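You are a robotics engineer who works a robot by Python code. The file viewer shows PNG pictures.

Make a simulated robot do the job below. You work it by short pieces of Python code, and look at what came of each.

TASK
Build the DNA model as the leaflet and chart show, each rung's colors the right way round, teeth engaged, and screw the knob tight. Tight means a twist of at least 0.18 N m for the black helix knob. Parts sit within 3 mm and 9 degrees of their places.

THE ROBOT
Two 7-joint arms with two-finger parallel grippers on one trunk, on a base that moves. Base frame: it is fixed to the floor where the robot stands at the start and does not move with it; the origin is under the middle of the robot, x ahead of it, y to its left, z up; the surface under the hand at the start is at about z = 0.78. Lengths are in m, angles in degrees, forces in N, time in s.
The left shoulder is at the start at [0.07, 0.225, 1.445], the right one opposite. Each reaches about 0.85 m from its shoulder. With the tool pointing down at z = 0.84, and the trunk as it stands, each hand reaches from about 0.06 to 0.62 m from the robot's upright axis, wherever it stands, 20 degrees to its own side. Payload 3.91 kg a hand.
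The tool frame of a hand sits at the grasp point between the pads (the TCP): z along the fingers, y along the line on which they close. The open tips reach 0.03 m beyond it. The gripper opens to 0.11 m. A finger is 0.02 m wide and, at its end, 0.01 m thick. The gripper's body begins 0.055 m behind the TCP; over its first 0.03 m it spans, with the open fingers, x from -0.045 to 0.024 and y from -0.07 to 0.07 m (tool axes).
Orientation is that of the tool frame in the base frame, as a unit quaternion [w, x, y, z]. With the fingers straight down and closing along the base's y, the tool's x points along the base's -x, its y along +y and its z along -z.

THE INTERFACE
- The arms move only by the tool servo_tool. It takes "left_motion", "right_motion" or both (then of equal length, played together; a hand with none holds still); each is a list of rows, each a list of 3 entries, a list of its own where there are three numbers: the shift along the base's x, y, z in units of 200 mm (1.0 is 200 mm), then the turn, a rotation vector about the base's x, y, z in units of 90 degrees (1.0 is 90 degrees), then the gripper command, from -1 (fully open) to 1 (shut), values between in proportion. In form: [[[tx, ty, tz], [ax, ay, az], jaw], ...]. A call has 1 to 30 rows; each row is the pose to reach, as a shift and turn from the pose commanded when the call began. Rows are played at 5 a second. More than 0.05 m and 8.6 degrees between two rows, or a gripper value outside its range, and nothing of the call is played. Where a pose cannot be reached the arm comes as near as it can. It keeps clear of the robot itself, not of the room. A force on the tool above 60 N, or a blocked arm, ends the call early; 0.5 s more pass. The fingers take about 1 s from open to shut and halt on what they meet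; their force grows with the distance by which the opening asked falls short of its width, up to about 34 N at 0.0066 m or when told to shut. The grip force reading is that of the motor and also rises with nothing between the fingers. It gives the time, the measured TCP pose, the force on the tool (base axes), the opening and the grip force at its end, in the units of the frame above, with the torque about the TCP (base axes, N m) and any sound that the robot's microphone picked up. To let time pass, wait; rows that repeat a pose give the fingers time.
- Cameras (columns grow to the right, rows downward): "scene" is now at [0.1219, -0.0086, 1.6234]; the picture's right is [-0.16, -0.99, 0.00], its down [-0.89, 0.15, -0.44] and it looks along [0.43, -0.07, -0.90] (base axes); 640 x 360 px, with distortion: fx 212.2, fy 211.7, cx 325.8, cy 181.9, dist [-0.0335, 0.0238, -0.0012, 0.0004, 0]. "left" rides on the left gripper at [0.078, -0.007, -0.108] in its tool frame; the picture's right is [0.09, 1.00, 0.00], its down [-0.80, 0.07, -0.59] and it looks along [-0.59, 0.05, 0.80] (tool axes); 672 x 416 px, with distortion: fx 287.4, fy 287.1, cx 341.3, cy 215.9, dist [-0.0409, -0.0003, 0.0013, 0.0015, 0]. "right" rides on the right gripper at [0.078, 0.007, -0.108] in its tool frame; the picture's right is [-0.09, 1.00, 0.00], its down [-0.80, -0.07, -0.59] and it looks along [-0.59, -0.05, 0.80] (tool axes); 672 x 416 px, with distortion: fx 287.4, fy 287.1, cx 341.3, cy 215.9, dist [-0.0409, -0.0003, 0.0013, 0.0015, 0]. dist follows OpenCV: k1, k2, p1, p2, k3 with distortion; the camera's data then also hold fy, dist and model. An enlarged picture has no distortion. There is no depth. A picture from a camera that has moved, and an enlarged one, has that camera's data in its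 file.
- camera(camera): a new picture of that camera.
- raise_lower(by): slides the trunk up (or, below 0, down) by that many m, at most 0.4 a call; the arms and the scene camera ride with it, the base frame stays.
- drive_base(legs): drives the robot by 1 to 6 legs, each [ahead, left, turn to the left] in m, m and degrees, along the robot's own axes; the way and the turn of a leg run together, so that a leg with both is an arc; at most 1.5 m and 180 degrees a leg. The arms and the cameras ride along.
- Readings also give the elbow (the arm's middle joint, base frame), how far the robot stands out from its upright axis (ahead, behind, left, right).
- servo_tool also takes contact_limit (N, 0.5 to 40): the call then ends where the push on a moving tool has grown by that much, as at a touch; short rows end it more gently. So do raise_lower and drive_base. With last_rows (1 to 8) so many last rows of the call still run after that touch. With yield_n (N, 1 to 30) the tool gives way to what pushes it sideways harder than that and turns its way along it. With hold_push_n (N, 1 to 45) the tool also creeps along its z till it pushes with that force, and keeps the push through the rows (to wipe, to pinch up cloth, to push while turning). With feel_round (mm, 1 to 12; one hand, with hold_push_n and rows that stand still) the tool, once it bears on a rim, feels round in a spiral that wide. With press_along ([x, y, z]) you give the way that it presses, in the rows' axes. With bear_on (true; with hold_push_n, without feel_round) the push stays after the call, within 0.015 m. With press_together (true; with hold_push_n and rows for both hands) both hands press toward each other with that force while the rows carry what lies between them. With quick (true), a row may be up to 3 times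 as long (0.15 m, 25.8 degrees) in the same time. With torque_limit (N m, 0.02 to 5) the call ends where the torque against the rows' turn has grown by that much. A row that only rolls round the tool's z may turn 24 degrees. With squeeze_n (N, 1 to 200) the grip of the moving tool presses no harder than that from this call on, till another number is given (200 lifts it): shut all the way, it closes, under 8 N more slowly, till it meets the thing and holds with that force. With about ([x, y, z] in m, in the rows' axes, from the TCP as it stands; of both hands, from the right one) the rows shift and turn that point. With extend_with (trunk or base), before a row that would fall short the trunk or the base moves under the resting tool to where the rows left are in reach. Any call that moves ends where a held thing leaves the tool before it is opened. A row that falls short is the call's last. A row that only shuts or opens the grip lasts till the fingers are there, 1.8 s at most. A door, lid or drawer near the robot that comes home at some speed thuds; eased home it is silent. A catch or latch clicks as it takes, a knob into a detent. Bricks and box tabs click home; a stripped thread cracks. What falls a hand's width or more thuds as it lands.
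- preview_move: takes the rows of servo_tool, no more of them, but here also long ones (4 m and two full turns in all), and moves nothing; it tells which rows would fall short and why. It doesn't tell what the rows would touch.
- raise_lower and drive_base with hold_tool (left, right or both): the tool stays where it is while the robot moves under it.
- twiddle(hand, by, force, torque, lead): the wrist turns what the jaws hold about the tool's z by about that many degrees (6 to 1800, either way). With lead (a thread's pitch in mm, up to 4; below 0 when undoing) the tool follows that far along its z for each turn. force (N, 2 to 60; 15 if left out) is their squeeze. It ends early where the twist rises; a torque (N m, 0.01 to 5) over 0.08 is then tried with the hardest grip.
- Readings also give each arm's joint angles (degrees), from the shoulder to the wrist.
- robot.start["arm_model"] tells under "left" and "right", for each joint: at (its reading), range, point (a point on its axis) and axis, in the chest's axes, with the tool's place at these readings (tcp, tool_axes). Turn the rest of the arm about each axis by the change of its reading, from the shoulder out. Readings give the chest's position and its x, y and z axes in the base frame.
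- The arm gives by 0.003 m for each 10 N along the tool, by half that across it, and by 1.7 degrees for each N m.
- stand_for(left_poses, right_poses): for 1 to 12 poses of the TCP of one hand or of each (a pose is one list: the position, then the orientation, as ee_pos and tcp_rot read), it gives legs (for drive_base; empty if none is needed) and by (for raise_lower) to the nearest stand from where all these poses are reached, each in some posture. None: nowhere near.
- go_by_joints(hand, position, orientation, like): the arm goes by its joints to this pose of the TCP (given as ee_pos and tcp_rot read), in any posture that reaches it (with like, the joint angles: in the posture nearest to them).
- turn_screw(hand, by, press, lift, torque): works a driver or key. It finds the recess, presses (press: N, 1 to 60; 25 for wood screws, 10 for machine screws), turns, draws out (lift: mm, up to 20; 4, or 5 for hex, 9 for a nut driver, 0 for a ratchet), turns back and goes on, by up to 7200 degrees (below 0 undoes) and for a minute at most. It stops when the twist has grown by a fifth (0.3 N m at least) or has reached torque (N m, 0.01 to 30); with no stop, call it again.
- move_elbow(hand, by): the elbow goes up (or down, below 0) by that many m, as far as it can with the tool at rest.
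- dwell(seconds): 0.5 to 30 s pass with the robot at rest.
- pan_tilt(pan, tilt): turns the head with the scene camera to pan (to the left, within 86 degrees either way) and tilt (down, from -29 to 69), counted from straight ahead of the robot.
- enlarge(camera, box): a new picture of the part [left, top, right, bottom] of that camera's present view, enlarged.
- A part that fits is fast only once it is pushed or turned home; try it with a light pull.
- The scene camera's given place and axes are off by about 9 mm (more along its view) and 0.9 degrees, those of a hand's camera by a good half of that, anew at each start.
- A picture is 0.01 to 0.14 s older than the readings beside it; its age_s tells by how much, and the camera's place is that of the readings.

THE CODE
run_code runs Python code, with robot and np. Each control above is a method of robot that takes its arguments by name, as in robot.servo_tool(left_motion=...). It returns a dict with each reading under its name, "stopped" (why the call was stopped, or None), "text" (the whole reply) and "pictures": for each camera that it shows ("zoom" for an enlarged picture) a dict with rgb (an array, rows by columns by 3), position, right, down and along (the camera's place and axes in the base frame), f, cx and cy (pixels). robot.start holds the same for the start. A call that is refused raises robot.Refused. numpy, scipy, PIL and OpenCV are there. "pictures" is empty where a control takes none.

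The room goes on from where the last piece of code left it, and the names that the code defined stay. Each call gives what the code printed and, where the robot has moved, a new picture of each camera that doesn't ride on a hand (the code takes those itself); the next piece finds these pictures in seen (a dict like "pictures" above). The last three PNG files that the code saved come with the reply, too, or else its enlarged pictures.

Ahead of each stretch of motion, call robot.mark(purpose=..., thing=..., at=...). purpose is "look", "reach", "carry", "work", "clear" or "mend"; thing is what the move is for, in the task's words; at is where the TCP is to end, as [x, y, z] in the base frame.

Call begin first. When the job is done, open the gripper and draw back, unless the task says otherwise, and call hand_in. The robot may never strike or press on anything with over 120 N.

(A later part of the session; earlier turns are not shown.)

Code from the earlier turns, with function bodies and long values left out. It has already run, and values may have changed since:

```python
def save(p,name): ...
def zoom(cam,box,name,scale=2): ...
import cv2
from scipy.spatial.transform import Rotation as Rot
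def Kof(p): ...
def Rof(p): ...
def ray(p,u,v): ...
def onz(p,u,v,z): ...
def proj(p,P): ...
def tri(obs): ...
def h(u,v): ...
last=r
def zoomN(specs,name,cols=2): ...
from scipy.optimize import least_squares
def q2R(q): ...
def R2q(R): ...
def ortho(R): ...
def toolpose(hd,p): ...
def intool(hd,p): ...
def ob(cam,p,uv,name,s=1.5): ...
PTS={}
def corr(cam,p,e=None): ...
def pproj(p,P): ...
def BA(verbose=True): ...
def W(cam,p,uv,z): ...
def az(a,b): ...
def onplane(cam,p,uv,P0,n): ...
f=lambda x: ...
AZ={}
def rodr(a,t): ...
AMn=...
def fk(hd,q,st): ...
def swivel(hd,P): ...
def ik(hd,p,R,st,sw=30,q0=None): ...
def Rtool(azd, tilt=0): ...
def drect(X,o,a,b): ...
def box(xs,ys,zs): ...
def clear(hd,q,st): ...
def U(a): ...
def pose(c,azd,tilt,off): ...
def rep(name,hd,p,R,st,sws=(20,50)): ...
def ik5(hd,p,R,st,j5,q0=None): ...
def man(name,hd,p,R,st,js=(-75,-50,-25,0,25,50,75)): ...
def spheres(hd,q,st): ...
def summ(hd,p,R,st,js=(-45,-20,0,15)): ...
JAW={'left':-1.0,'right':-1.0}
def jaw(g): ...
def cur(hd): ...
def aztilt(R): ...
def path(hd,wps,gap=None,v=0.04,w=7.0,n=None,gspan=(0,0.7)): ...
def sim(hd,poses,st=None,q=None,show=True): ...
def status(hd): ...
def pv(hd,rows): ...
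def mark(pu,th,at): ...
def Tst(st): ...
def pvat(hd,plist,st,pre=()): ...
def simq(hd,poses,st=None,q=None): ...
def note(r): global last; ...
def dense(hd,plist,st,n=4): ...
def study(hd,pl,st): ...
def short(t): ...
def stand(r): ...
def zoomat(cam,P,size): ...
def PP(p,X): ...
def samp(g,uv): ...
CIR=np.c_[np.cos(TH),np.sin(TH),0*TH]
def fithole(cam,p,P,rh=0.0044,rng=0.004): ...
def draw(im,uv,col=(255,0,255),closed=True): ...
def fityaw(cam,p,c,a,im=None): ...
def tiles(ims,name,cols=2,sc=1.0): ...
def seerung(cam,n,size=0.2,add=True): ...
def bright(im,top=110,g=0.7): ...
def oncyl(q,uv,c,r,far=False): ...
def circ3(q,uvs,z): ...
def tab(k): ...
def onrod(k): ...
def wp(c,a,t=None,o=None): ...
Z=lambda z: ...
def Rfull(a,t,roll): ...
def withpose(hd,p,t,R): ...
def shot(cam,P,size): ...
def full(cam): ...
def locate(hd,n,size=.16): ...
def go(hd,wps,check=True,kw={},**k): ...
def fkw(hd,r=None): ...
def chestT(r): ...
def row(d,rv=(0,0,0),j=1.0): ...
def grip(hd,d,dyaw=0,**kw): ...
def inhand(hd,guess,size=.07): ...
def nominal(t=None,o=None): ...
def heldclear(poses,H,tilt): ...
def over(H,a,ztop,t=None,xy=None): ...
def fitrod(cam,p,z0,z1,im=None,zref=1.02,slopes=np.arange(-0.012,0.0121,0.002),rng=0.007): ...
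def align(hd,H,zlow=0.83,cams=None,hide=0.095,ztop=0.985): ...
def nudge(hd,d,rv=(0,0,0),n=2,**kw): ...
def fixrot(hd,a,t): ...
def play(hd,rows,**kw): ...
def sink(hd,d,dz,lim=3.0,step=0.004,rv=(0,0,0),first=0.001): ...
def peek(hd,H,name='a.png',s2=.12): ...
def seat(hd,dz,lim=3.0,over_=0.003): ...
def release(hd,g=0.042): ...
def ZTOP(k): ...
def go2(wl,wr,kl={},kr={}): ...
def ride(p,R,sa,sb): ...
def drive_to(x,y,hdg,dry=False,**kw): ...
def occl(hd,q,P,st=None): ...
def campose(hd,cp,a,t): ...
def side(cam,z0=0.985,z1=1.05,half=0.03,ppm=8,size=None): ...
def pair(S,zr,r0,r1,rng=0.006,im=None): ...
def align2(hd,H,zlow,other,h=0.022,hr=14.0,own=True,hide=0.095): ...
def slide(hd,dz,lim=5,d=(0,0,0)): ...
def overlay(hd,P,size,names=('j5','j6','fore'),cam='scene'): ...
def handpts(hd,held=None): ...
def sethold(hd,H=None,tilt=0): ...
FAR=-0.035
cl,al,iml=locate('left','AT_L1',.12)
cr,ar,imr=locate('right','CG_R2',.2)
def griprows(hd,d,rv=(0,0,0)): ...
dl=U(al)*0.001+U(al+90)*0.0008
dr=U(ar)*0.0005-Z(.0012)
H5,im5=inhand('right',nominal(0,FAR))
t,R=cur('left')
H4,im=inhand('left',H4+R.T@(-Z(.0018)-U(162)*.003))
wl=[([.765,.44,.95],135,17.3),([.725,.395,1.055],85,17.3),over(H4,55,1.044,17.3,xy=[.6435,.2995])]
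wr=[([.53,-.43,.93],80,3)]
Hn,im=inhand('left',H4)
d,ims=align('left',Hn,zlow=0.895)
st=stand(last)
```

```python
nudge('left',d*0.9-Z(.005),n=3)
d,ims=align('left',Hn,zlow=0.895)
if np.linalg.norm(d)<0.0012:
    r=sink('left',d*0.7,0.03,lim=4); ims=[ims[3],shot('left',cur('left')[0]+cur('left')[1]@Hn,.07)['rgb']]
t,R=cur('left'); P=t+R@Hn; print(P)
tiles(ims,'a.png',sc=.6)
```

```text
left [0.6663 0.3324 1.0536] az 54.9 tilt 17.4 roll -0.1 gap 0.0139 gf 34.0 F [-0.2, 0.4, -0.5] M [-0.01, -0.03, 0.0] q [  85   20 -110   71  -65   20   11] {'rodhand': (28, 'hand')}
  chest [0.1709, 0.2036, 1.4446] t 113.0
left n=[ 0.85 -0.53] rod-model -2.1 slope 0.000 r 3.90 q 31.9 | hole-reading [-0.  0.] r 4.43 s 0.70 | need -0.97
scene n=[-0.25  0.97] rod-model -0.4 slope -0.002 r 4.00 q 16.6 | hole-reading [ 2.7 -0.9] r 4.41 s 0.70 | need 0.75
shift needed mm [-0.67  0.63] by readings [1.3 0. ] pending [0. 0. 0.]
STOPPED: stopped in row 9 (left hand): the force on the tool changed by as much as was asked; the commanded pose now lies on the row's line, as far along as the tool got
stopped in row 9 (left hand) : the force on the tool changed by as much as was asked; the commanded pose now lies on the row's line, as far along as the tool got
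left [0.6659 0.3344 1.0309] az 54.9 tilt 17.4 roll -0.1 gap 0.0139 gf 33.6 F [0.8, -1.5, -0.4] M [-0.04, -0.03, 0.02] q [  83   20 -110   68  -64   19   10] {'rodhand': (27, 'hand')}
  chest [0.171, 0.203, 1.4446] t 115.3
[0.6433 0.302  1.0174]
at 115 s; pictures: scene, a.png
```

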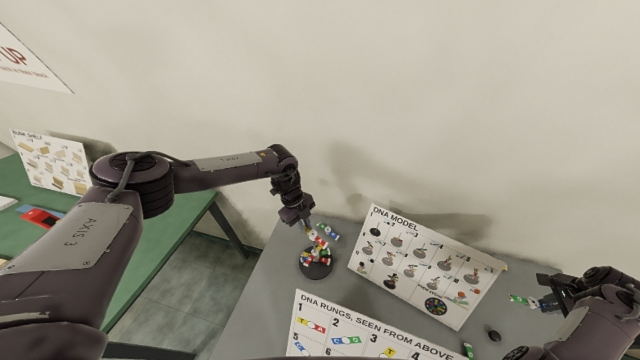

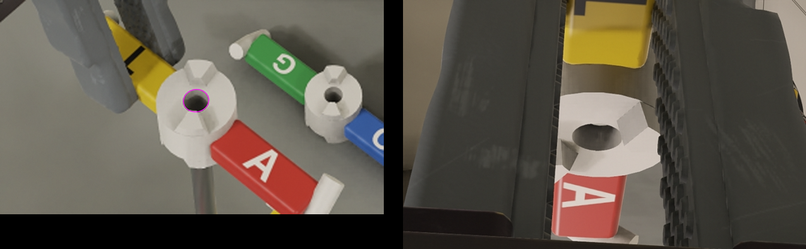

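```python
def helix(hd,H,dz,dyaw,d=(0,0,0),n=12,lead=0.012):
    t,R=cur(hd); r0=R@H; rows=[];poses=[]; d=np.array(d,float)
    for z,u in [(lead/3,0),(lead*2/3,0),(lead,0)]+[(lead+(dz-lead)*(i+1)/n,(i+1)/n) for i in range(n)]:
        Q=rodr([0,0,1],np.radians(dyaw*u)); s=d-Z(z)+r0-Q@r0; rows.append(row(s,(0,0,dyaw*u),JAW[hd])); poses.append((t+s,Q@R))
    return rows,poses
rows,poses=helix('left',Hn,P[2]-0.955,7-54.9,d=[.0003,-.0006,0])
sim('left',poses)
r2=rows+[[[rows[-1][0][0],rows[-1][0][1],rows[-1][0][2]-z/.2],rows[-1][1],1.0] for z in np.arange(.01,.061,.01)]; pv('left',r2)
if pv('left',rows):
    play('left',rows,contact_limit=7); t,R=cur('left'); P=t+R@Hn
    peek('left',Hn,s2=.25)
```

```text
sim left 15 err0 [  78  -12 -144   33  -57   48  -32] {'rodarm': (63, 'flange', 14), 'rodhand': (21, 'hand', 14)}
preview: left hand would fall short: row 17, 18, 19, 20, 21 (row 17: joint 3 at its end (1 is at the shoulder); short by 0.004 m and 0.0 degrees; another posture of the arm reaches the last pose; with extend_with the robot looks for a place from which the rows are in reach)
preview: every row is in reach
STOPPED: stopped in row 2 (left hand): the force on the tool changed by as much as was asked; the commanded pose now lies on the row's line, as far along as the tool got
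stopped in row 2 (left hand) : the force on the tool changed by as much as was asked; the commanded pose now lies on the row's line, as far along as the tool got
left [0.6663 0.3329 1.0315] az 54.8 tilt 17.8 roll -0.4 gap 0.0139 gf 34.0 F [0.4, -0.7, 0.7] M [-0.02, 0.01, 0.01] q [  83   19 -110   68  -64   20   10] {'rodhand': (27, 'hand')}
  chest [0.171, 0.2034, 1.4445] t 116.3
hub top by reading [0.6435 0.3006 1.0183]
at 116 s; pictures: scene, a.png
```

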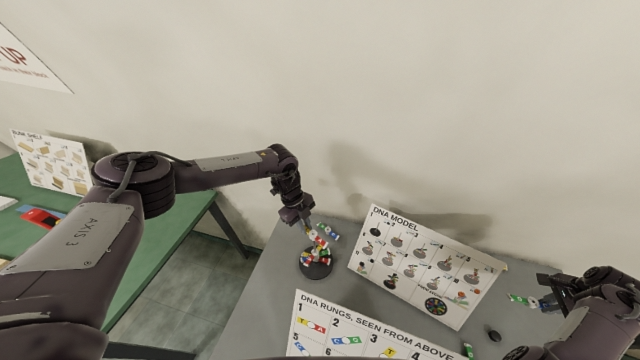

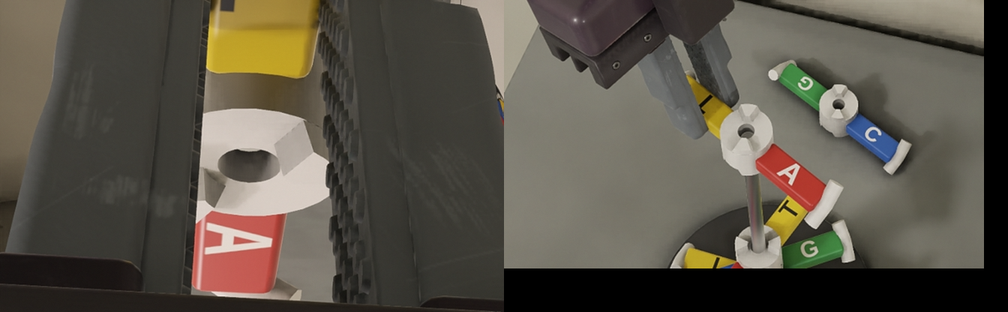

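```python
Hb=Hn.copy()
Hx,im=inhand('left',Hn)
ps=shot('scene',P-Z(.01),.1); 
d,ims=align('left',Hx,zlow=0.895,hide=0.085)
tiles([im,ps['rgb'],shot('left',P-Z(.02),.16)['rgb'],ims[0]],'a.png')
```

```text
in hand [-33.7613   0.0736  24.7052] r 4.45 s 0.69
left n=[ 0.84 -0.54] rod-model -1.7 slope 0.006 r 3.90 q 42.8 | hole-reading [-0.  0.] r 4.43 s 0.65 | need -0.11
scene n=[-0.25  0.97] rod-model -0.1 slope 0.002 r 3.95 q 9.2 | hole-reading [ 1.5 -0.4] r 4.41 s 0.59 | need -0.14
shift needed mm [-0.14 -0.15] by readings [ 1.6 -0.5] pending [0. 0. 0.]
at 116 s; pictures: a.png
```

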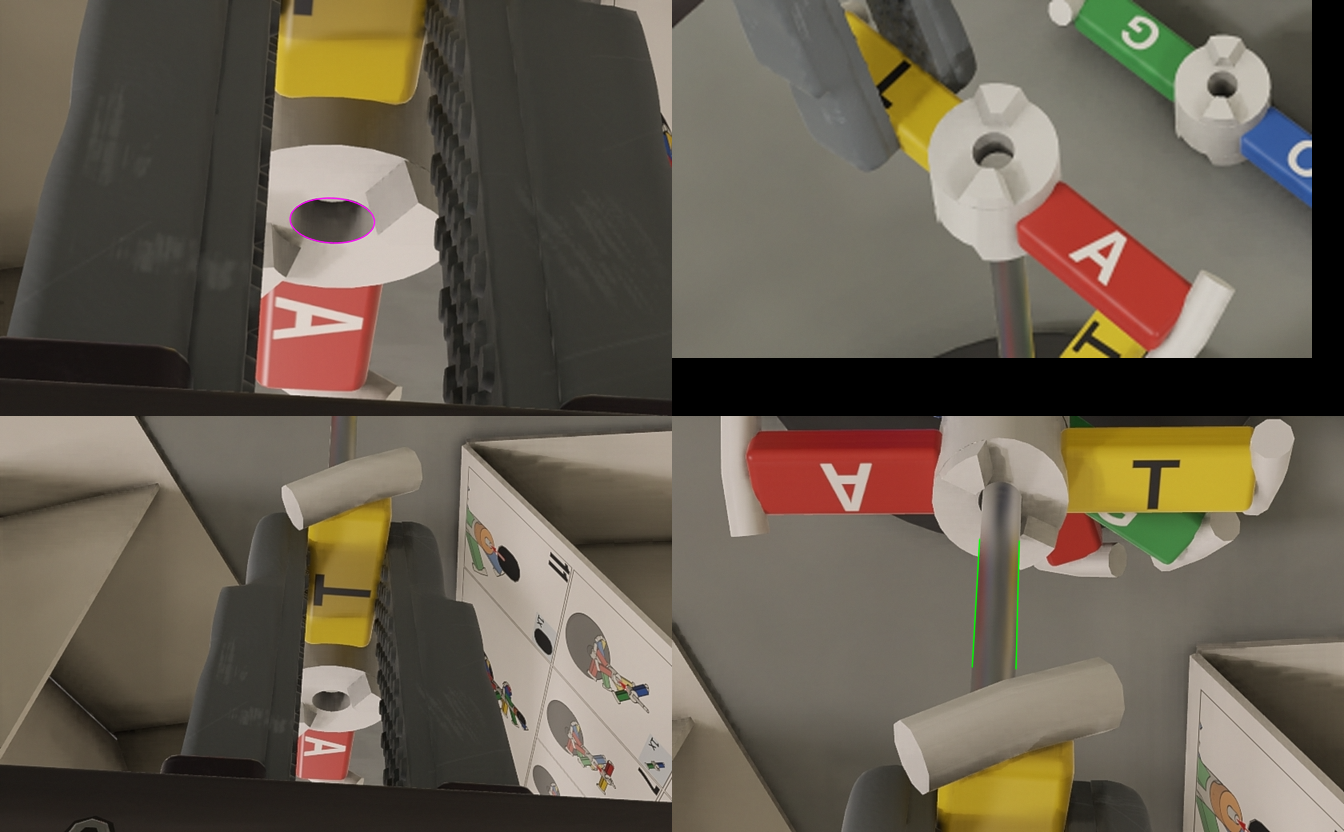

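```python
r=sink('left',[0,-0.0002,0],0.010,lim=6,step=0.002)
t,R=cur('left'); P=t+R@Hn; print(P)
if not r['stopped']:
    rows,poses=helix('left',Hn,P[2]-0.96,7-aztilt(R)[0],lead=0.006)
    if pv('left',rows): play('left',rows,contact_limit=7)
t,R=cur('left'); P=t+R@Hn
peek('left',Hn,s2=.25)
```

```text
left [0.6647 0.3342 1.0194] az 54.9 tilt 17.4 roll 0.0 gap 0.0139 gf 34.2 F [0.9, 0.3, 0.0] M [0.0, -0.04, 0.0] q [  82   19 -110   68  -63   18   10] {'rodhand': (26, 'hand')}
  chest [0.171, 0.2035, 1.4446] t 118.0
[0.6421 0.3018 1.0059]
preview: every row is in reach
left [0.6829 0.3044 0.9742] az 7.1 tilt 17.4 roll -0.5 gap 0.0139 gf 34.1 F [-1.8, 0.9, -1.1] M [0.01, 0.0, -0.03] q [  79  -11 -141   34  -60   45  -34] {'rodhand': (26, 'hand')}
  chest [0.1706, 0.2033, 1.4444] t 121.4
hub top by reading [0.6437 0.2995 0.9607]
at 121 s; pictures: scene, a.png
```

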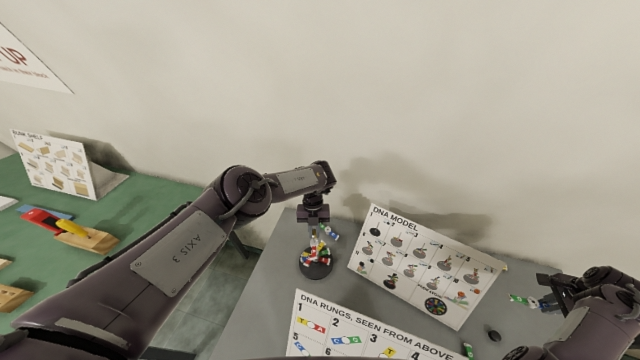

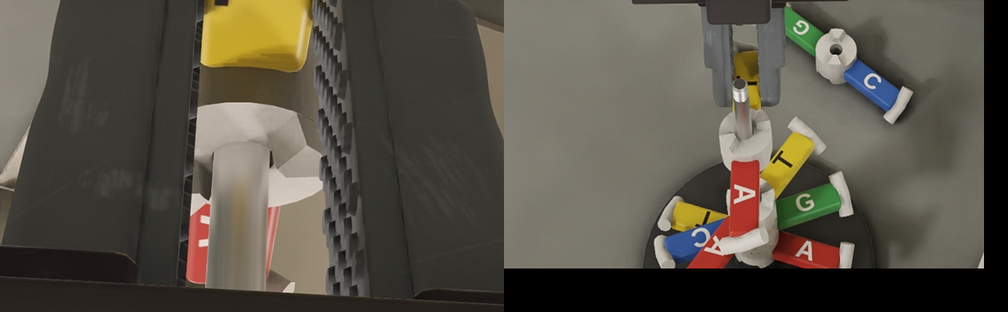

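```python
r=note(robot.raise_lower(by=-0.052,contact_limit=6)); status('left'); status('right')
t,R=cur('left'); P=t+R@Hn; print(P)
if not r['stopped']:
    f=np.array(last['left_ft_force']); f[2]=0
    sink('left',f*0.0002,P[2]-ZTOP(4)+0.0012,lim=5,step=0.002)
t,R=cur('left'); P=t+R@Hn; print(P,ZTOP(4))
tiles([shot('left',P-Z(.02),.14)['rgb'],shot('scene',P-Z(.015),.12)['rgb']],'a.png')
```

```text
left [0.6831 0.3057 0.9216] az 7.2 tilt 17.3 roll -0.4 gap 0.0139 gf 34.2 F [-0.9, -1.3, 0.6] M [0.01, 0.04, 0.01] q [  78  -12 -141   34  -59   45  -33] {'rodarm': (36, 'flange'), 'rodhand': (6, 'hand')}
right [ 0.5287 -0.4297  0.8786] az 79.9 tilt 2.8 roll 0.2 gap 0.0138 gf 33.7 F [0.1, 0.1, -0.6] M [0.02, 0.03, 0.06] q [  8  21  60  62 -10 -82  54] {'chart': (33, 'upper')}
[0.6439 0.3007 0.908 ]
STOPPED: stopped in row 6 (left hand): the force on the tool changed by as much as was asked; the commanded pose now lies on the row's line, as far along as the tool got
stopped in row 6 (left hand) : the force on the tool changed by as much as was asked; the commanded pose now lies on the row's line, as far along as the tool got
left [0.682  0.306  0.9151] az 7.2 tilt 17.4 roll -0.4 gap 0.0139 gf 34.5 F [0.6, -0.6, 0.9] M [-0.01, -0.02, -0.02] q [  77  -12 -142   32  -58   46  -33] {'rodarm': (33, 'flange'), 'rodhand': (5, 'hand')}
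  chest [0.1697, 0.2029, 1.3954] t 127.4
[0.6428 0.301  0.9016] 0.8992
at 127 s; pictures: scene, a.png
```

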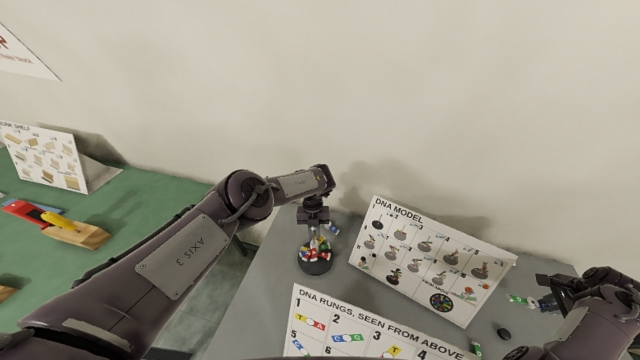

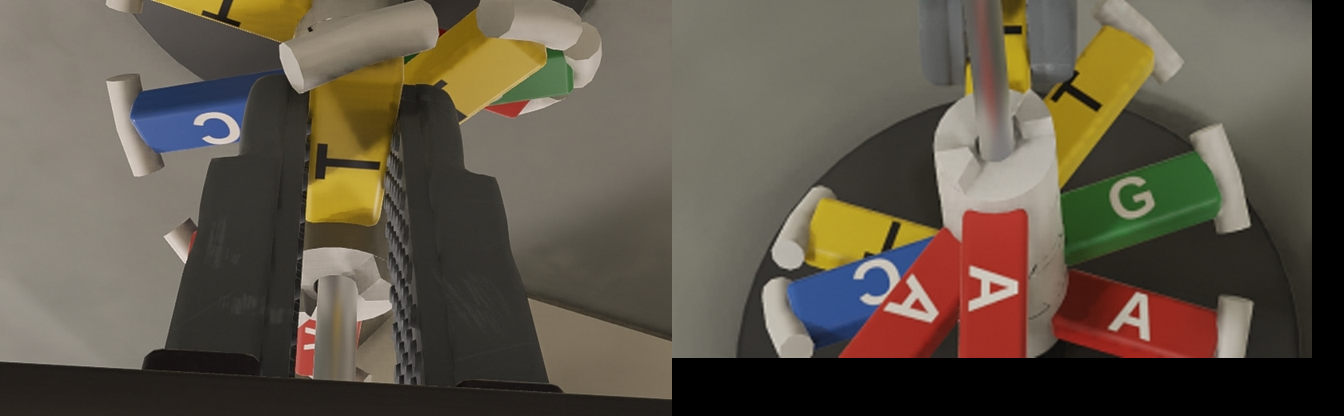

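```python
t,R=cur('left')
mark('clear','A-T rung 4',t+Z(.05))
release('left'); sethold('left')
note(robot.raise_lower(by=float(last['trunk travel left (down, up)'][1]))); status('left')
t=cur('left')[0]
WL=campose('left',[.565,.535,1.07],148,34)
wl=[([.715,.335,1.0],25,17),([.72,.43,1.03],85,22),WL]
rows,poses=path('left',wl); sim('left',poses); pv('left',rows)
for aa in (185,223):
    wr=[([.49,-.31,1.02],115,14),([.56,-.09,1.04],160,26),([.625,.14,1.06],180,16),over(H5,aa,1.048,0.3,xy=[.644,.3])]
    rows,poses=path('right',wr); q=sim('right',poses); pv('right',rows)
    pl=[poses[i] for i in range(1,len(poses),2)]+[poses[-1]]+[(over(H5,a,z,.3)[0],Rtool(a,.3)) for a,z in ((aa,1.02),(aa,1.0),((aa+223)/2,.98),(223,.96),(223,.94),(223,.92))]
    print(len(pl),short(pvat('right',pl,stand(last)))); sim('right',pl[-6:],q=q); print(occl('right',q,PTS['tip']+Z(.03)))
tiles([shot('left',np.r_[PTS['tip'][:2],.88],.12)['rgb'][::-1,::-1],shot('scene',P-Z(.015),.12)['rgb']],'a.png',sc=.75)
```

```text
left_mean force : [0.04, 0.11, 0.19]
right_mean force : [-0.03, 0.0, -0.19]
left [0.6815 0.3072 0.9151] az 7.3 tilt 17.4 roll -0.1 gap 0.0415 gf 0.2 F [0.2, -0.5, -0.3] M [0.03, 0.0, 0.02] q [  78  -11 -141   33  -59   45  -33] {'rodarm': (32, 'flange'), 'rodhand': (3, 'hand')}
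  chest [0.1696, 0.2027, 1.3954] t 129.4
left [0.6818 0.3057 0.9648] az 7.2 tilt 17.5 roll -0.1 gap 0.0415 gf 0.0 F [1.0, -0.2, -0.8] M [0.02, 0.0, 0.0] q [  78  -11 -142   33  -58   46  -33] {'rodhand': (19, 'hand')}
sim left 23 err0 [ 55  60 -84  96 -32 -12  74] {'wall': (57, 'hand', 2), 'rodarm': (68, 'flange', 0), 'rodhand': (25, 'hand', 0)}
preview: every row is in reach
sim right 25 err0 [  26  -16  -23   71  -18 -102   46] {'chart': (58, 'upper', 20), 'leaf': (33, 'hand', 7), 'rodhand': (17, 'hand', 22)}
preview: right hand would fall short: row 23, 24, 25 (row 23: the arm would meet the other arm; short by 0.031 m and 3.0 degrees; the last pose is in reach with the trunk moved by -0.3 m; with extend_with the robot looks for a place from which the rows are in reach)
19 row 12, 13, 14, 15, 16, 17, 18, 19  the arm would meet the other arm 0.059 7.0
sim right 6 err0 [ 33 -14 -31  43 -28 -77  24] {'rodarm': (13, 'flange', 5), 'rodhand': (6, 'hand', 4)}
(5, 'hand')
sim right 27 err0 [  28  -19  -21   67  -31 -102   21] {'chart': (61, 'upper', 20), 'leaf': (33, 'hand', 7), 'rodhand': (13, 'hand', 23)}
preview: right hand would fall short: row 23, 24, 25, 26, 27 (row 23: the arm would meet the robot's body; short by 0.024 m and 6.0 degrees; the last pose is in reach with the trunk moved by -0.3 m; with extend_with the robot looks for a place from which the rows are in reach)
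20 row 12, 13, 14, 15, 16, 17, 18, 19, 20  the arm would meet the robot's body 0.05 13.0
sim right 6 err0 [ 32 -15 -31  44 -25 -78  20] {'rodarm': (13, 'flange', 5), 'rodhand': (6, 'hand', 4)}
(4, 'hand')
at 131 s; pictures: scene, a.png
```

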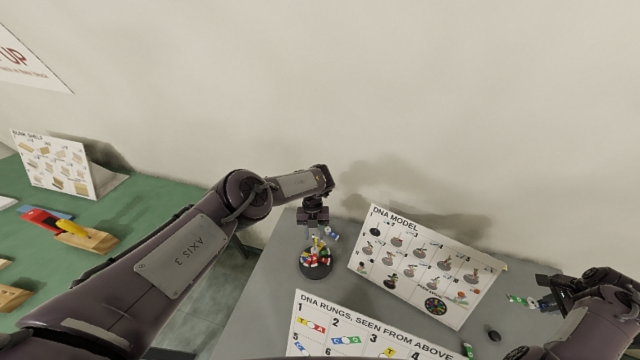

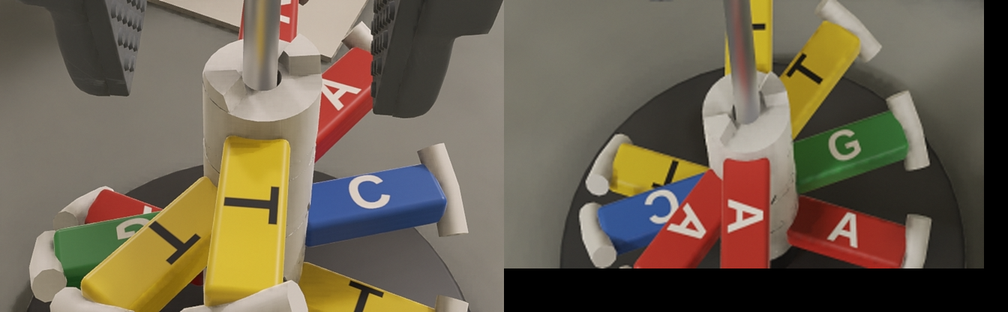

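```python
mark('carry','C-G rung 5',over(H5,223,ZTOP(5),0.3)[0])
wr=[([.48,-.32,1.02],118,15),([.555,-.09,1.04],160,26),([.63,.14,1.06],178,16)]
go2(wl,wr)
for aa in (170,185,200):
    wr=[([.655,.23,1.075],aa,7),over(H5,aa,1.046,0.3,xy=[.644,.3])]
    rows,poses=path('right',wr,v=.03); q=sim('right',poses); pv('right',rows)
    pl=poses+[(over(H5,a,z,.3)[0],Rtool(a,.3)) for a,z in ((aa,1.02),(aa,1.0),(aa,.98),((aa+223)/2,.965),(223,.95),(223,.935),(223,.92))]
    print(aa,len(pl),short(pvat('right',pl,stand(last)))); sim('right',pl[-7:],q=q); print(occl('right',q,PTS['tip']+Z(.06)))
tiles([full('left'),full('right')],'a.png',sc=.75)
```

```text
sim left 23 err0 [ 55  60 -84  96 -32 -12  74] {'wall': (57, 'hand', 2), 'rodarm': (68, 'flange', 0), 'rodhand': (25, 'hand', 0)}
sim right 23 err0 [  0   6 -20 111 -19 -96  47] {'chart': (65, 'hand', 12), 'leaf': (40, 'hand', 9)}
every row is in reach
left [0.6745 0.4736 1.0226] az 147.8 tilt 33.9 roll -0.0 gap 0.0415 gf 0.1 F [0.1, 0.4, 0.2] M [0.01, -0.04, 0.01] q [ 51  59 -78  96 -35 -14  72] {}
right [0.6304 0.1397 1.06  ] az 177.9 tilt 16.0 roll 0.1 gap 0.0138 gf 34.0 F [0.1, -0.2, -0.9] M [-0.03, -0.02, -0.01] q [  0   4 -16 112 -29 -96  52] {}
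sim right 8 err0 [  25  -15  -22   73  -19 -102   60] {'chart': (58, 'upper', 2), 'rodhand': (28, 'hand', 6)}
preview: right hand would fall short: row 7, 8 (row 7: the arm would meet the robot's body; short by 0.009 m and 1.0 degrees; another posture of the arm reaches the last pose; with extend_with the robot looks for a place from which the rows are in reach)
170 15 row 7, 8, 9, 10, 11, 12, 13, 14, 15  the arm would meet the robot's body 0.009 1.0
sim right 7 err0 [ 35 -13 -32  42 -34 -76  30] {'rodarm': (13, 'flange', 6), 'rodhand': (6, 'hand', 5)}
(12, 'hand')
sim right 8 err0 [  27  -17  -21   70  -23 -102   50] {'chart': (63, 'upper', 2), 'rodhand': (27, 'hand', 5)}
preview: right hand would fall short: row 6, 7, 8 (row 6: the arm would meet the robot's body; short by 0.018 m and 2.0 degrees; another posture of the arm reaches the last pose; with extend_with the robot looks for a place from which the rows are in reach)
185 15 row 6, 7, 8, 9, 10, 11, 12, 13, 14, 15  the arm would meet the robot's body 0.018 2.0
sim right 7 err0 [ 34 -14 -31  43 -32 -77  28] {'rodarm': (13, 'flange', 6), 'rodhand': (6, 'hand', 5)}
(2, 'hand')
sim right 9 err0 [  27  -18  -20   69  -27 -102   39] {'chart': (67, 'upper', 4), 'rodhand': (23, 'hand', 6)}
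preview: right hand would fall short: row 5, 6, 7, 8, 9 (row 5: the arm would meet the robot's body; short by 0.008 m and 1.0 degrees; another posture of the arm reaches the last pose; with extend_with the robot looks for a place from which the rows are in reach)
200 16 row 5, 6, 7, 8, 9, 10, 11, 12, 13, 14, 15, 16  the arm would meet the robot's body 0.008 1.0
sim right 7 err0 [ 33 -14 -31  44 -30 -77  26] {'rodarm': (13, 'flange', 6), 'rodhand': (6, 'hand', 5)}
(4, 'hand')
at 137 s; pictures: scene, a.png
```

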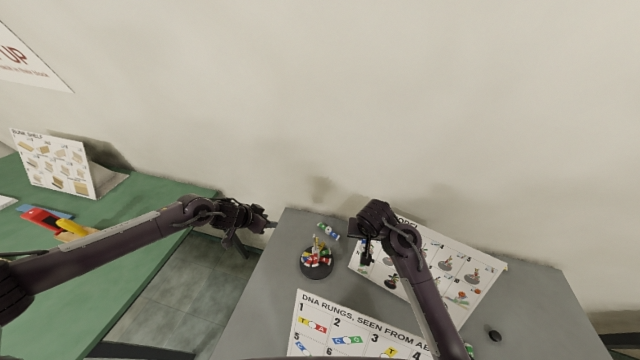

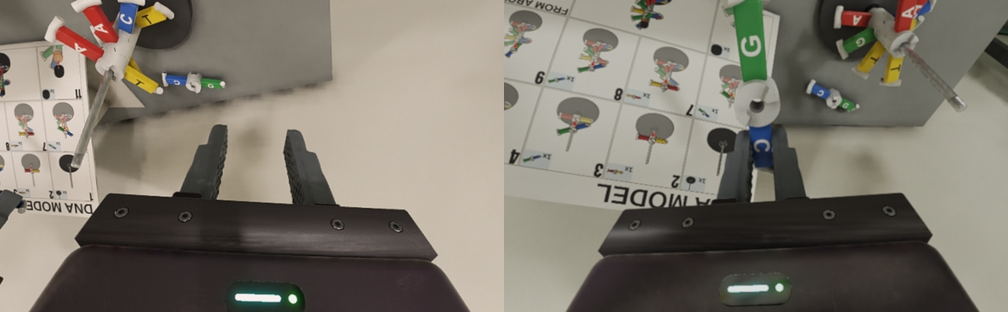

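```python
def iksw(hd,p,R,st,sw,q0):
    m=AMn[hd]
    def f(q):
        t,Rr,P,A=fk(hd,q,st); return np.r_[(t-p)*1000,np.degrees(Rot.from_matrix(Rr@R.T).as_rotvec())*3,(swivel(hd,P)-sw)*0.5]
    lo,hi=m['rg'][:,0].copy(),m['rg'][:,1].copy(); lo[6]=-400;hi[6]=400
    s=least_squares(f,np.clip(q0,lo+.1,hi-.1),bounds=(lo,hi),max_nfev=60); return s.x,np.linalg.norm(s.fun)
def mansw(name,hd,p,R,st,sws=(30,50,70,90,110,130)):
    for sw in sws:
        best=min((iksw(hd,p,R,st,sw,np.array([55,30,-80,70,-55,-10,j7])) for j7 in (0,100,-100)),key=lambda x:(round(x[1],1),abs(x[0][6])))
        q,e=best
        if e<1: print(name,sw,np.round(q).astype(int),{k:v for k,v in clear(hd,q,st).items() if v[0]<40 and k!='rodhand'})
st=stand(last)
mansw('now','right',*cur('right'),st)
mansw('5top','right',over(H5,223,1.046,.3)[0],Rtool(223,.3),st)
mansw('5','right',over(H5,223,ZTOP(5),.3)[0],Rtool(223,.3),st)
mansw('6top','right',*pose(onrod(10.6),259,0,0),st,(70,100))
mansw('8top','right',*pose(onrod(10.6),331,0,0),st,(70,100))
print(last['stands out'],swivel('right',fk('right',np.array(last['right_joint angles']),st)[2]))
```

```text
now 90 [ 67  35 -87 104 -79 -36 163] {}
now 110 [  87   31 -111  106  -66  -25  171] {}
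now 130 [ 103   22 -132  108  -52  -15  180] {}
5top 110 [ 79  -7 -99  51 -77  -4 112] {}
5top 130 [  89  -10 -119   57  -65   14  123] {}
5 30 [ 40 -13 -36  37 -46 -71  43] {'rodarm': (14, 'flange')}
5 50 [ 46 -13 -45  30 -56 -61  57] {'rodarm': (14, 'flange')}
5 70 [ 52 -14 -55  25 -61 -50  66] {'rodarm': (14, 'flange')}
5 90 [ 56 -16 -66  21 -64 -40  72] {'rodarm': (14, 'flange')}
5 110 [ 59 -18 -77  18 -65 -29  79] {'rodarm': (14, 'flange')}
5 130 [ 61 -20 -91  16 -66 -16  86] {'rodarm': (14, 'flange')}
6top 100 [ 76   0 -93  63 -81 -11  80] {}
8top 100 [ 76   0 -93  63 -81 -11   8] {}
[0.575, 0.265, 0.546, 0.296] 4.336234852849287
at 137 s; pictures: none, as the robot has not moved
```

```python
for st in ((0.14,0.2,8,1.4445),(0.125,0.2,10,1.4445),(0.11,0.2,10,1.4445),(0.125,0.18,15,1.4445),(0.10,0.19,13,1.4445)):
    print(st,np.round(ride(*cur('right'),stand(last),st)[0],3))
    for aa in (170,223):
        pl=[(np.array([.655,.23,1.07]),Rtool(aa-5,7))]+[(over(H5,a,z,.3)[0],Rtool(a,.3)) for a,z in ((aa,1.045),(aa,1.02),(aa,1.0),(aa,.98),((aa+223)/2,.965),(223,.95),(223,.935),(223,.92))]
        print('  ',aa,short(pvat('right',pl,st)))
    for a,k in ((259,6),(331,8),(151,8),(115,7),(223,9)):
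        pl=[(np.array([.64,.22,1.06]),Rtool((a+180)/2,7))]+[pose(onrod(kk),a,0,0) for kk in (10.6,10,9,k)]
        print('  hub',a,short(pvat('right',pl,st)))
print(robot.stand_for(right_poses=[list(over(H5,223,z,.3)[0])+R2q(Rtool(223,.3)) for z in (1.045,.98,.92)])['text'])
```

```text
(0.14, 0.2, 8, 1.4445) [0.603 0.149 1.061]
   170 row 2, 3, 4, 5, 6, 7, 8, 9  the arm would meet the robot's body 0.025 3.0
   223 row 1, 2, 3, 4, 5, 6, 7, 8, 9  the arm would meet the robot's body 0.04 16.0
  hub 259 row 1, 2, 3, 4, 5  the arm would meet the robot's body 0.027 13.0
  hub 331 row 1, 2, 3, 4, 5  the arm would meet the robot's body 0.048 45.0
  hub 151 row 2, 3, 4, 5  the arm would meet the robot's body 0.01 2.0
  hub 115 row 2, 3, 4, 5  the arm would meet the robot's body 0.006 3.0
  hub 223 row 2, 3, 4, 5  the arm would meet the robot's body 0.079 22.0
(0.125, 0.2, 10, 1.4445) [0.59  0.165 1.061]
   170 row 2, 3, 4, 5, 6, 7, 8, 9  the arm would meet the robot's body 0.012 1.0
   223 row 1, 2, 3, 4, 5, 6, 7, 8, 9  the arm would meet the robot's body 0.036 14.0
  hub 259 row 1, 2, 3, 4, 5  the arm would meet the robot's body 0.026 14.0
  hub 331 row 1, 2, 3, 4, 5  the arm would meet the robot's body 0.045 44.0
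  hub 151 row 2, 3, 4, 5  the arm would meet the robot's body 0.011 2.0
  hub 115 row 3, 4, 5  the arm would meet the robot's body 0.013 0.0
  hub 223 row 1, 2, 3, 4, 5  the arm would meet the robot's body 0.011 3.0
(0.11, 0.2, 10, 1.4445) [0.575 0.165 1.061]
   170 row 2, 3  the arm would meet the robot's body 0.034 4.0
   223 row 1, 2, 3, 4, 5, 6, 7, 8  the arm would meet the robot's body 0.039 13.0
  hub 259 row 1, 2, 3, 4, 5  the arm would meet the robot's body 0.03 14.0
  hub 331 row 1, 2, 3, 4, 5  the arm would meet the robot's body 0.051 44.0
  hub 151 row 2, 3, 4, 5  the arm would meet the robot's body 0.021 4.0
  hub 115 row 2, 3, 4, 5  the arm would meet the robot's body 0.006 3.0
  hub 223 row 1, 2, 3, 4, 5  the arm would meet the robot's body 0.008 2.0
(0.125, 0.18, 15, 1.4445) [0.591 0.186 1.061]
   170 ok
   223 row 1, 2, 3, 4, 5  the arm would meet the robot's body 0.026 11.0
  hub 259 row 1, 2, 3, 4, 5  the arm would meet the robot's body 0.018 10.0
  hub 331 row 1, 2, 3, 4, 5  the arm would meet the robot's body 0.036 41.0
  hub 151 row 4, 5  the arm would meet the robot's body 0.02 0.0
  hub 115 row 4, 5  the arm would meet the robot's body 0.022 0.0
  hub 223 row 2, 3, 4, 5  the arm would meet the robot's body 0.076 22.0
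(0.1, 0.19, 13, 1.4445) [0.566 0.179 1.061]
   170 ok
   223 row 1, 2, 3  the arm would meet the robot's body 0.031 11.0
  hub 259 row 1, 2, 3, 4, 5  the arm would meet the robot's body 0.025 11.0
  hub 331 row 1, 2, 3, 4, 5  the arm would meet the robot's body 0.05 42.0
  hub 151 row 2, 3, 4, 5  the arm would meet the robot's body 0.011 2.0
  hub 115 row 3, 4, 5  the arm would meet the robot's body 0.011 0.0
  hub 223 row 2, 3, 4, 5  the arm would meet the robot's body 0.079 22.0
legs: [[0.0, 0.0, 15.0]]
by: -0.2
at 137 s; pictures: scene
```

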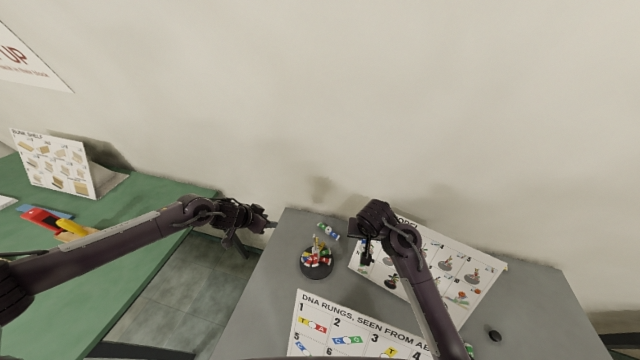

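```python
Rb,tb=Tst(stand(last)); hdg=stand(last)[2]
for z in (0.10,0.25):
  for ang in (0,25,45,65,90):
    out=[]
    for rad in (0.24,0.27,0.30,0.33,0.36,0.39,0.42,0.45,0.48):
        p=Rb@(U(ang)*rad)+[tb[0],tb[1],z]
        r=robot.stand_for(left_poses=[[float(x) for x in p]+R2q(Rtool(ang+hdg,0))]); out.append('%.2f:%s'%(rad,'free' if r.get('legs')==[] else '-'))
    print(z,ang,' '.join(out))
print(r)
```

```text
0.1 0 0.24:- 0.27:- 0.30:- 0.33:free 0.36:free 0.39:free 0.42:free 0.45:free 0.48:free
0.1 25 0.24:- 0.27:- 0.30:- 0.33:free 0.36:free 0.39:free 0.42:free 0.45:free 0.48:free
0.1 45 0.24:- 0.27:- 0.30:- 0.33:free 0.36:free 0.39:free 0.42:free 0.45:free 0.48:free
0.1 65 0.24:- 0.27:- 0.30:- 0.33:free 0.36:free 0.39:free 0.42:free 0.45:free 0.48:free
0.1 90 0.24:- 0.27:- 0.30:- 0.33:free 0.36:free 0.39:free 0.42:free 0.45:free 0.48:free
0.25 0 0.24:- 0.27:- 0.30:free 0.33:free 0.36:free 0.39:free 0.42:free 0.45:free 0.48:free
0.25 25 0.24:- 0.27:- 0.30:free 0.33:free 0.36:free 0.39:free 0.42:free 0.45:free 0.48:free
0.25 45 0.24:- 0.27:- 0.30:free 0.33:free 0.36:free 0.39:free 0.42:free 0.45:free 0.48:free
0.25 65 0.24:- 0.27:- 0.30:free 0.33:free 0.36:free 0.39:free 0.42:free 0.45:free 0.48:free
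0.25 90 0.24:- 0.27:- 0.30:free 0.33:free 0.36:free 0.39:free 0.42:free 0.45:free 0.48:free
{'stopped': None, 'text': 'legs: []\nby: -0.6', 'legs': [], 'by': -0.6, 'pictures': {}}
at 137 s; pictures: scene
```

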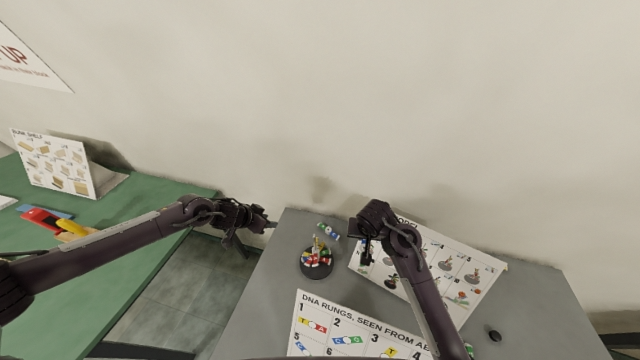

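```python
for st in ((0.09,0.2,22,1.4445),(0.06,0.19,22,1.4445),(0.04,0.19,20,1.4445),(0.07,0.15,27,1.4445)):
    print(st,np.round(fk('right',np.zeros(7),st)[2][1],3),np.round(fk('left',np.zeros(7),st)[2][1],3),short(pvat('left',[cur('left')],st)))
    for aa in (180,223):
        pl=[cur('right'),(np.array([.655,.23,1.07]),Rtool(aa-5,12))]+[(over(H5,a,z,.3)[0],Rtool(a,.3)) for a,z in ((aa,1.045),(aa,1.02),(aa,1.0),(aa,.98),((aa+223)/2,.965),(223,.95),(223,.935),(223,.92))]
        print('  ',aa,short(pvat('right',pl,st)))
    for a,k in ((259,6),(331,8),(151,8),(115,7),(223,9)):
        pl=[cur('right'),(np.array([.64,.22,1.06]),Rtool((2*a+180)/3,12))]+[pose(onrod(kk),a,0,0) for kk in (10.6,10,9,k)]
        print('  hub',a,short(pvat('right',pl,st)))
```

```text
(0.09, 0.2, 22, 1.4445) [0.236 0.014 1.444] [0.067 0.431 1.445] ok
   180 ok
   223 row 2, 3, 4  the arm would meet the robot's body 0.017 8.0
  hub 259 ok
  hub 331 ok
  hub 151 ok
  hub 115 ok
  hub 223 row 3, 4, 5, 6  the arm would meet the robot's body 0.069 16.0
(0.06, 0.19, 22, 1.4445) [0.206 0.004 1.444] [0.037 0.421 1.445] ok
   180 ok
   223 ok
  hub 259 ok
  hub 331 ok
  hub 151 ok
  hub 115 ok
  hub 223 ok
(0.04, 0.19, 20, 1.4445) [ 0.179 -0.001  1.444] [0.026 0.422 1.445] ok
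   180 row 10  joint 4 at its end (1 is at the shoulder) 0.009 0.0
   223 row 10  joint 4 at its end (1 is at the shoulder) 0.008 0.0
  hub 259 ok
  hub 331 ok
  hub 151 ok
  hub 115 ok
  hub 223 ok
(0.07, 0.15, 27, 1.4445) [ 0.232 -0.023  1.444] [0.027 0.378 1.445] ok
   180 ok
   223 ok
  hub 259 ok
  hub 331 ok
  hub 151 ok
  hub 115 ok
  hub 223 ok
at 137 s; pictures: scene
```

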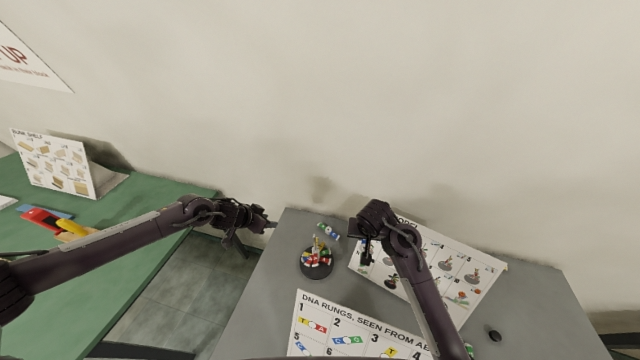

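```python
def leg_to(x,y,hdg):
    x0,y0,h0=last['robot x, y, heading']; dh=hdg-h0; m=np.radians(h0+dh/2); D=np.array([x-x0,y-y0]); k=1 if abs(dh)<1e-3 else np.radians(dh/2)/np.sin(np.radians(dh/2))
    return [float(k*(D[0]*np.cos(m)+D[1]*np.sin(m))),float(k*(-D[0]*np.sin(m)+D[1]*np.cos(m))),float(dh)]
note(robot.drive_base(legs=[leg_to(0.058,0.183,23)],hold_tool='both')); print(last['robot x, y, heading'],last['time']); status('left'); status('right')
wr=[([.66,.235,1.08],212,10),over(H5,223,1.045,0.3,xy=[.644,.3])]
heldclear(path('right',wr,v=.03)[1],H5,0)
go('right',wr,v=.03)
note(robot.dwell(seconds=0.5))
Hn,im=inhand('right',H5); t,R=cur('right'); P=t+R@Hn; print(P)
S=side('left')
tiles([cv2.resize(S['im'],None,fx=.8,fy=.8),shot('scene',P-Z(.02),.12)['rgb'],full('right'),im],'a.png')
```

```text
[0.0626, 0.1813, 23.0] 139.8
left [0.6793 0.4729 1.0217] az 147.8 tilt 34.0 roll 0.0 gap 0.0415 gf 0.1 F [0.3, 0.2, 0.3] M [0.02, 0.01, 0.02] q [ 67  10 -83  38 -44   3  56] {}
right [0.6329 0.1379 1.0599] az 177.7 tilt 16.1 roll -0.1 gap 0.0138 gf 33.9 F [-0.3, -0.1, -0.7] M [0.02, 0.0, 0.02] q [  5   4   6 104 -28 -95  47] {}
held vs rod mm 10 row 10
sim right 11 err0 [ 39  -7  -2  57 -35 -97  21] {'rodhand': (20, 'hand', 8)}
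preview: every row is in reach
right [0.667  0.3259 1.0576] az 223.1 tilt 0.2 roll -0.1 gap 0.0138 gf 33.9 F [-0.3, -0.5, -0.9] M [-0.01, -0.04, 0.02] q [ 41  -7   1  54 -50 -98  34] {'rodhand': (30, 'hand')}
  chest [0.0664, 0.1853, 1.4443] t 143.6
  miss mm [-1.6  2.5 -0.6]
left_mean force : [-0.16, 0.13, 0.29]
right_mean force : [-0.15, -0.29, 0.01]
in hand [33.9471 -0.3837 13.0092] r 4.52 s 0.52
[0.6424 0.3025 1.0445]
at 144 s; pictures: scene, a.png
```

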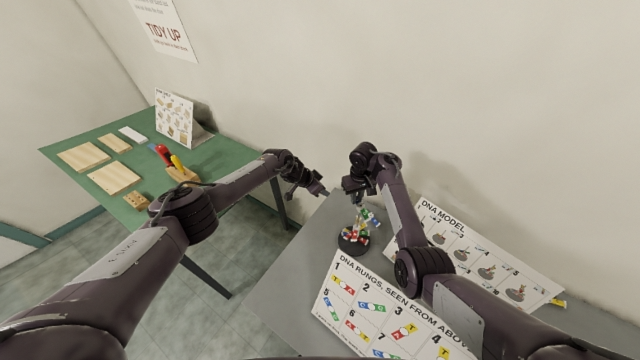

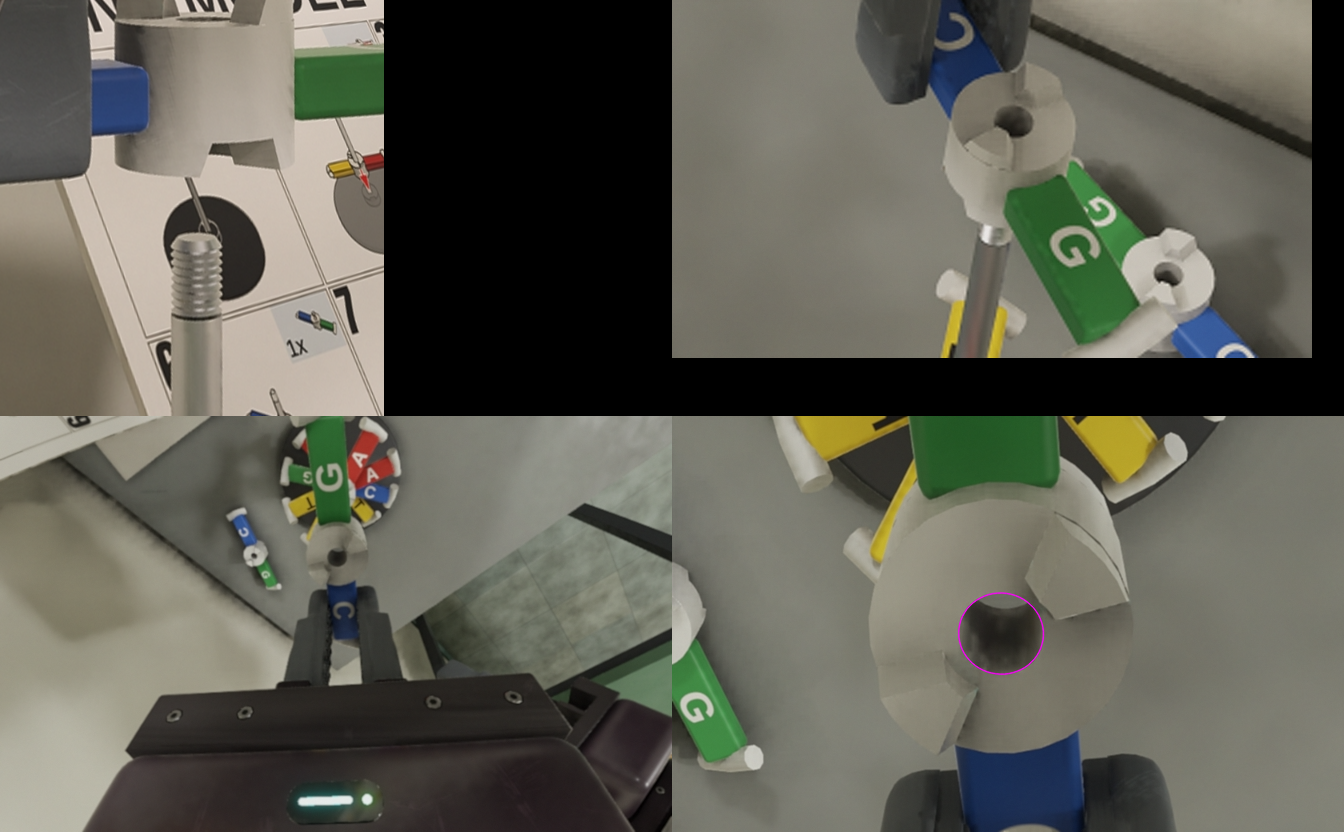

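```python
def align3(hd,H,zlow,other,h=0.022,hr=14.0,ztop=0.997):
    t,R=cur(hd); P=t+R@H; S=side(other); im=S['im'].copy()
    cr,rr=pair(S,[(max(0.992,zlow-0.002),1.009)],3.5,4.1,im=im); ch,rh=pair(S,[(P[2]-h+.001,P[2]-h+.006),(P[2]-.006,P[2]-.001)],hr-.5,hr+.5,im=im)
    print('side n',np.round(S['n'][:2],2),'rod %.2f r %.2f hub %.2f r %.2f need %.2f'%(cr*1000,rr,ch*1000,rh,(cr-ch)*1000))
    pr=shot('scene',PTS['tip']-Z(.005),.12); i2=pr['rgb'].copy(); n,X,X0,s,r,ql=fitrod('scene',pr,zlow,ztop,i2,slopes=[-0.002])
    c,r2,uv,sh=fithole('scene',pr,P,rng=0.005); draw(i2,PP(corr('scene',pr),c+CIR*r2))
    print('scene n',np.round(n[:2],2),'rod-model %.1f r %.2f q %.0f hole r %.2f s %.2f need %.2f'%((X-PTS['tip'])@n*1000,r*1000,ql,r2*1000,sh,(X-c)@n*1000))
    d=np.linalg.solve(np.array([S['n'][:2],n[:2]]),[cr-ch,(X-c)@n]); print('shift needed',np.round(d*1000,2))
    return np.r_[d,0],[cv2.resize(im,None,fx=.8,fy=.8,interpolation=cv2.INTER_AREA),i2]
d,ims=align3('right',Hn,0.95,'left')
assert np.linalg.norm(d)<0.005
nudge('right',d*0.9-Z(.006),n=3)
d,ims=align3('right',Hn,0.95,'left')
if np.linalg.norm(d)<0.0011:
    r=sink('right',d*0.7,0.033,lim=5,step=0.003)
t,R=cur('right'); P=t+R@Hn; print(P)
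tiles(ims,'a.png',sc=.6)
```

```text
side n [0.95 0.3 ] rod -0.63 r 4.00 hub -1.94 r 14.06 need 1.31
scene n [-0.14  0.99] rod-model -0.3 r 3.95 q 19 hole r 4.38 s 0.63 need -0.60
shift needed [ 1.5  -0.39]
right [0.6687 0.3245 1.0515] az 223.1 tilt 0.2 roll -0.1 gap 0.0138 gf 34.2 F [0.4, -0.3, 0.5] M [0.02, -0.02, 0.05] q [ 41  -7   0  53 -50 -96  34] {'rodhand': (30, 'hand')}
  chest [0.0663, 0.1852, 1.4443] t 145.0
side n [0.95 0.3 ] rod -0.69 r 3.94 hub -0.44 r 13.94 need -0.25
scene n [-0.14  0.99] rod-model -0.3 r 3.95 q 16 hole r 4.39 s 0.66 need -0.10
shift needed [-0.22 -0.13]
STOPPED: stopped in row 7 (right hand): the force on the tool changed by as much as was asked; the commanded pose now lies on the row's line, as far along as the tool got
stopped in row 7 (right hand) : the force on the tool changed by as much as was asked; the commanded pose now lies on the row's line, as far along as the tool got
right [0.6693 0.3249 1.0399] az 223.1 tilt 0.3 roll -0.2 gap 0.0138 gf 34.2 F [-0.4, 1.2, -0.7] M [0.0, 0.04, -0.03] q [ 41  -6  -2  52 -49 -94  34] {'rodhand': (28, 'hand')}
  chest [0.0661, 0.1853, 1.4443] t 146.8
[0.6448 0.3014 1.0267]
at 147 s; pictures: scene, a.png
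```

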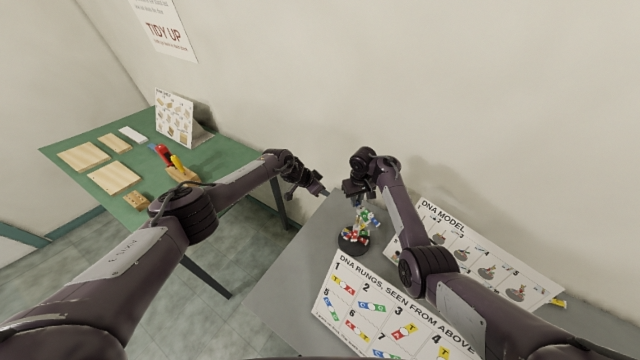

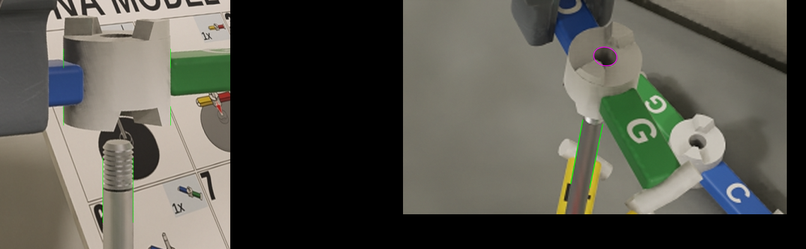

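```python
def align3(hd,H,zlow,other,h=0.022,hr=14.0,ztop=0.997):
    t,R=cur(hd); P=t+R@H; S=side(other,z0=0.98,z1=1.048); im=S['im'].copy(); zt=min(1.009,P[2]-h-.005); ztop=min(ztop,P[2]-h-.022)
    cr,rr=pair(S,[(max(zt-.015,zlow-0.002),zt)],3.5,4.1,im=im); ch,rh=pair(S,[(P[2]-h+.001,P[2]-h+.006),(P[2]-.006,P[2]-.001)],hr-.5,hr+.5,im=im)
    print('side n',np.round(S['n'][:2],2),'rod %.2f r %.2f hub %.2f r %.2f need %.2f'%(cr*1000,rr,ch*1000,rh,(cr-ch)*1000))
    pr=shot('scene',PTS['tip']-Z(.01),.12); i2=pr['rgb'].copy(); n,X,X0,s,r,ql=fitrod('scene',pr,zlow,ztop,i2,slopes=[-0.002])
    c,r2,uv,sh=fithole('scene',pr,P,rng=0.005); draw(i2,PP(corr('scene',pr),c+CIR*r2))
    print('scene n',np.round(n[:2],2),'rod-model %.1f r %.2f q %.0f hole r %.2f s %.2f need %.2f'%((X-PTS['tip'])@n*1000,r*1000,ql,r2*1000,sh,(X-c)@n*1000))
    d=np.linalg.solve(np.array([S['n'][:2],n[:2]]),[cr-ch,(X-c)@n]); print('shift needed',np.round(d*1000,2))
    return np.r_[d,0],[cv2.resize(im,None,fx=.75,fy=.75,interpolation=cv2.INTER_AREA),i2]
d,ims=align3('right',Hn,0.945,'left'); inhand('right',Hn)
tiles(ims,'a.png',sc=.75)
```

```text
side n [0.95 0.3 ] rod -0.44 r 4.06 hub 0.19 r 13.94 need -0.63
scene n [-0.14  0.99] rod-model -0.4 r 3.95 q 20 hole r 4.40 s 0.65 need 0.63
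shift needed [-0.82  0.51]
in hand [33.9496 -0.3597 13.0091] r 4.52 s 0.48
at 147 s; pictures: a.png
```

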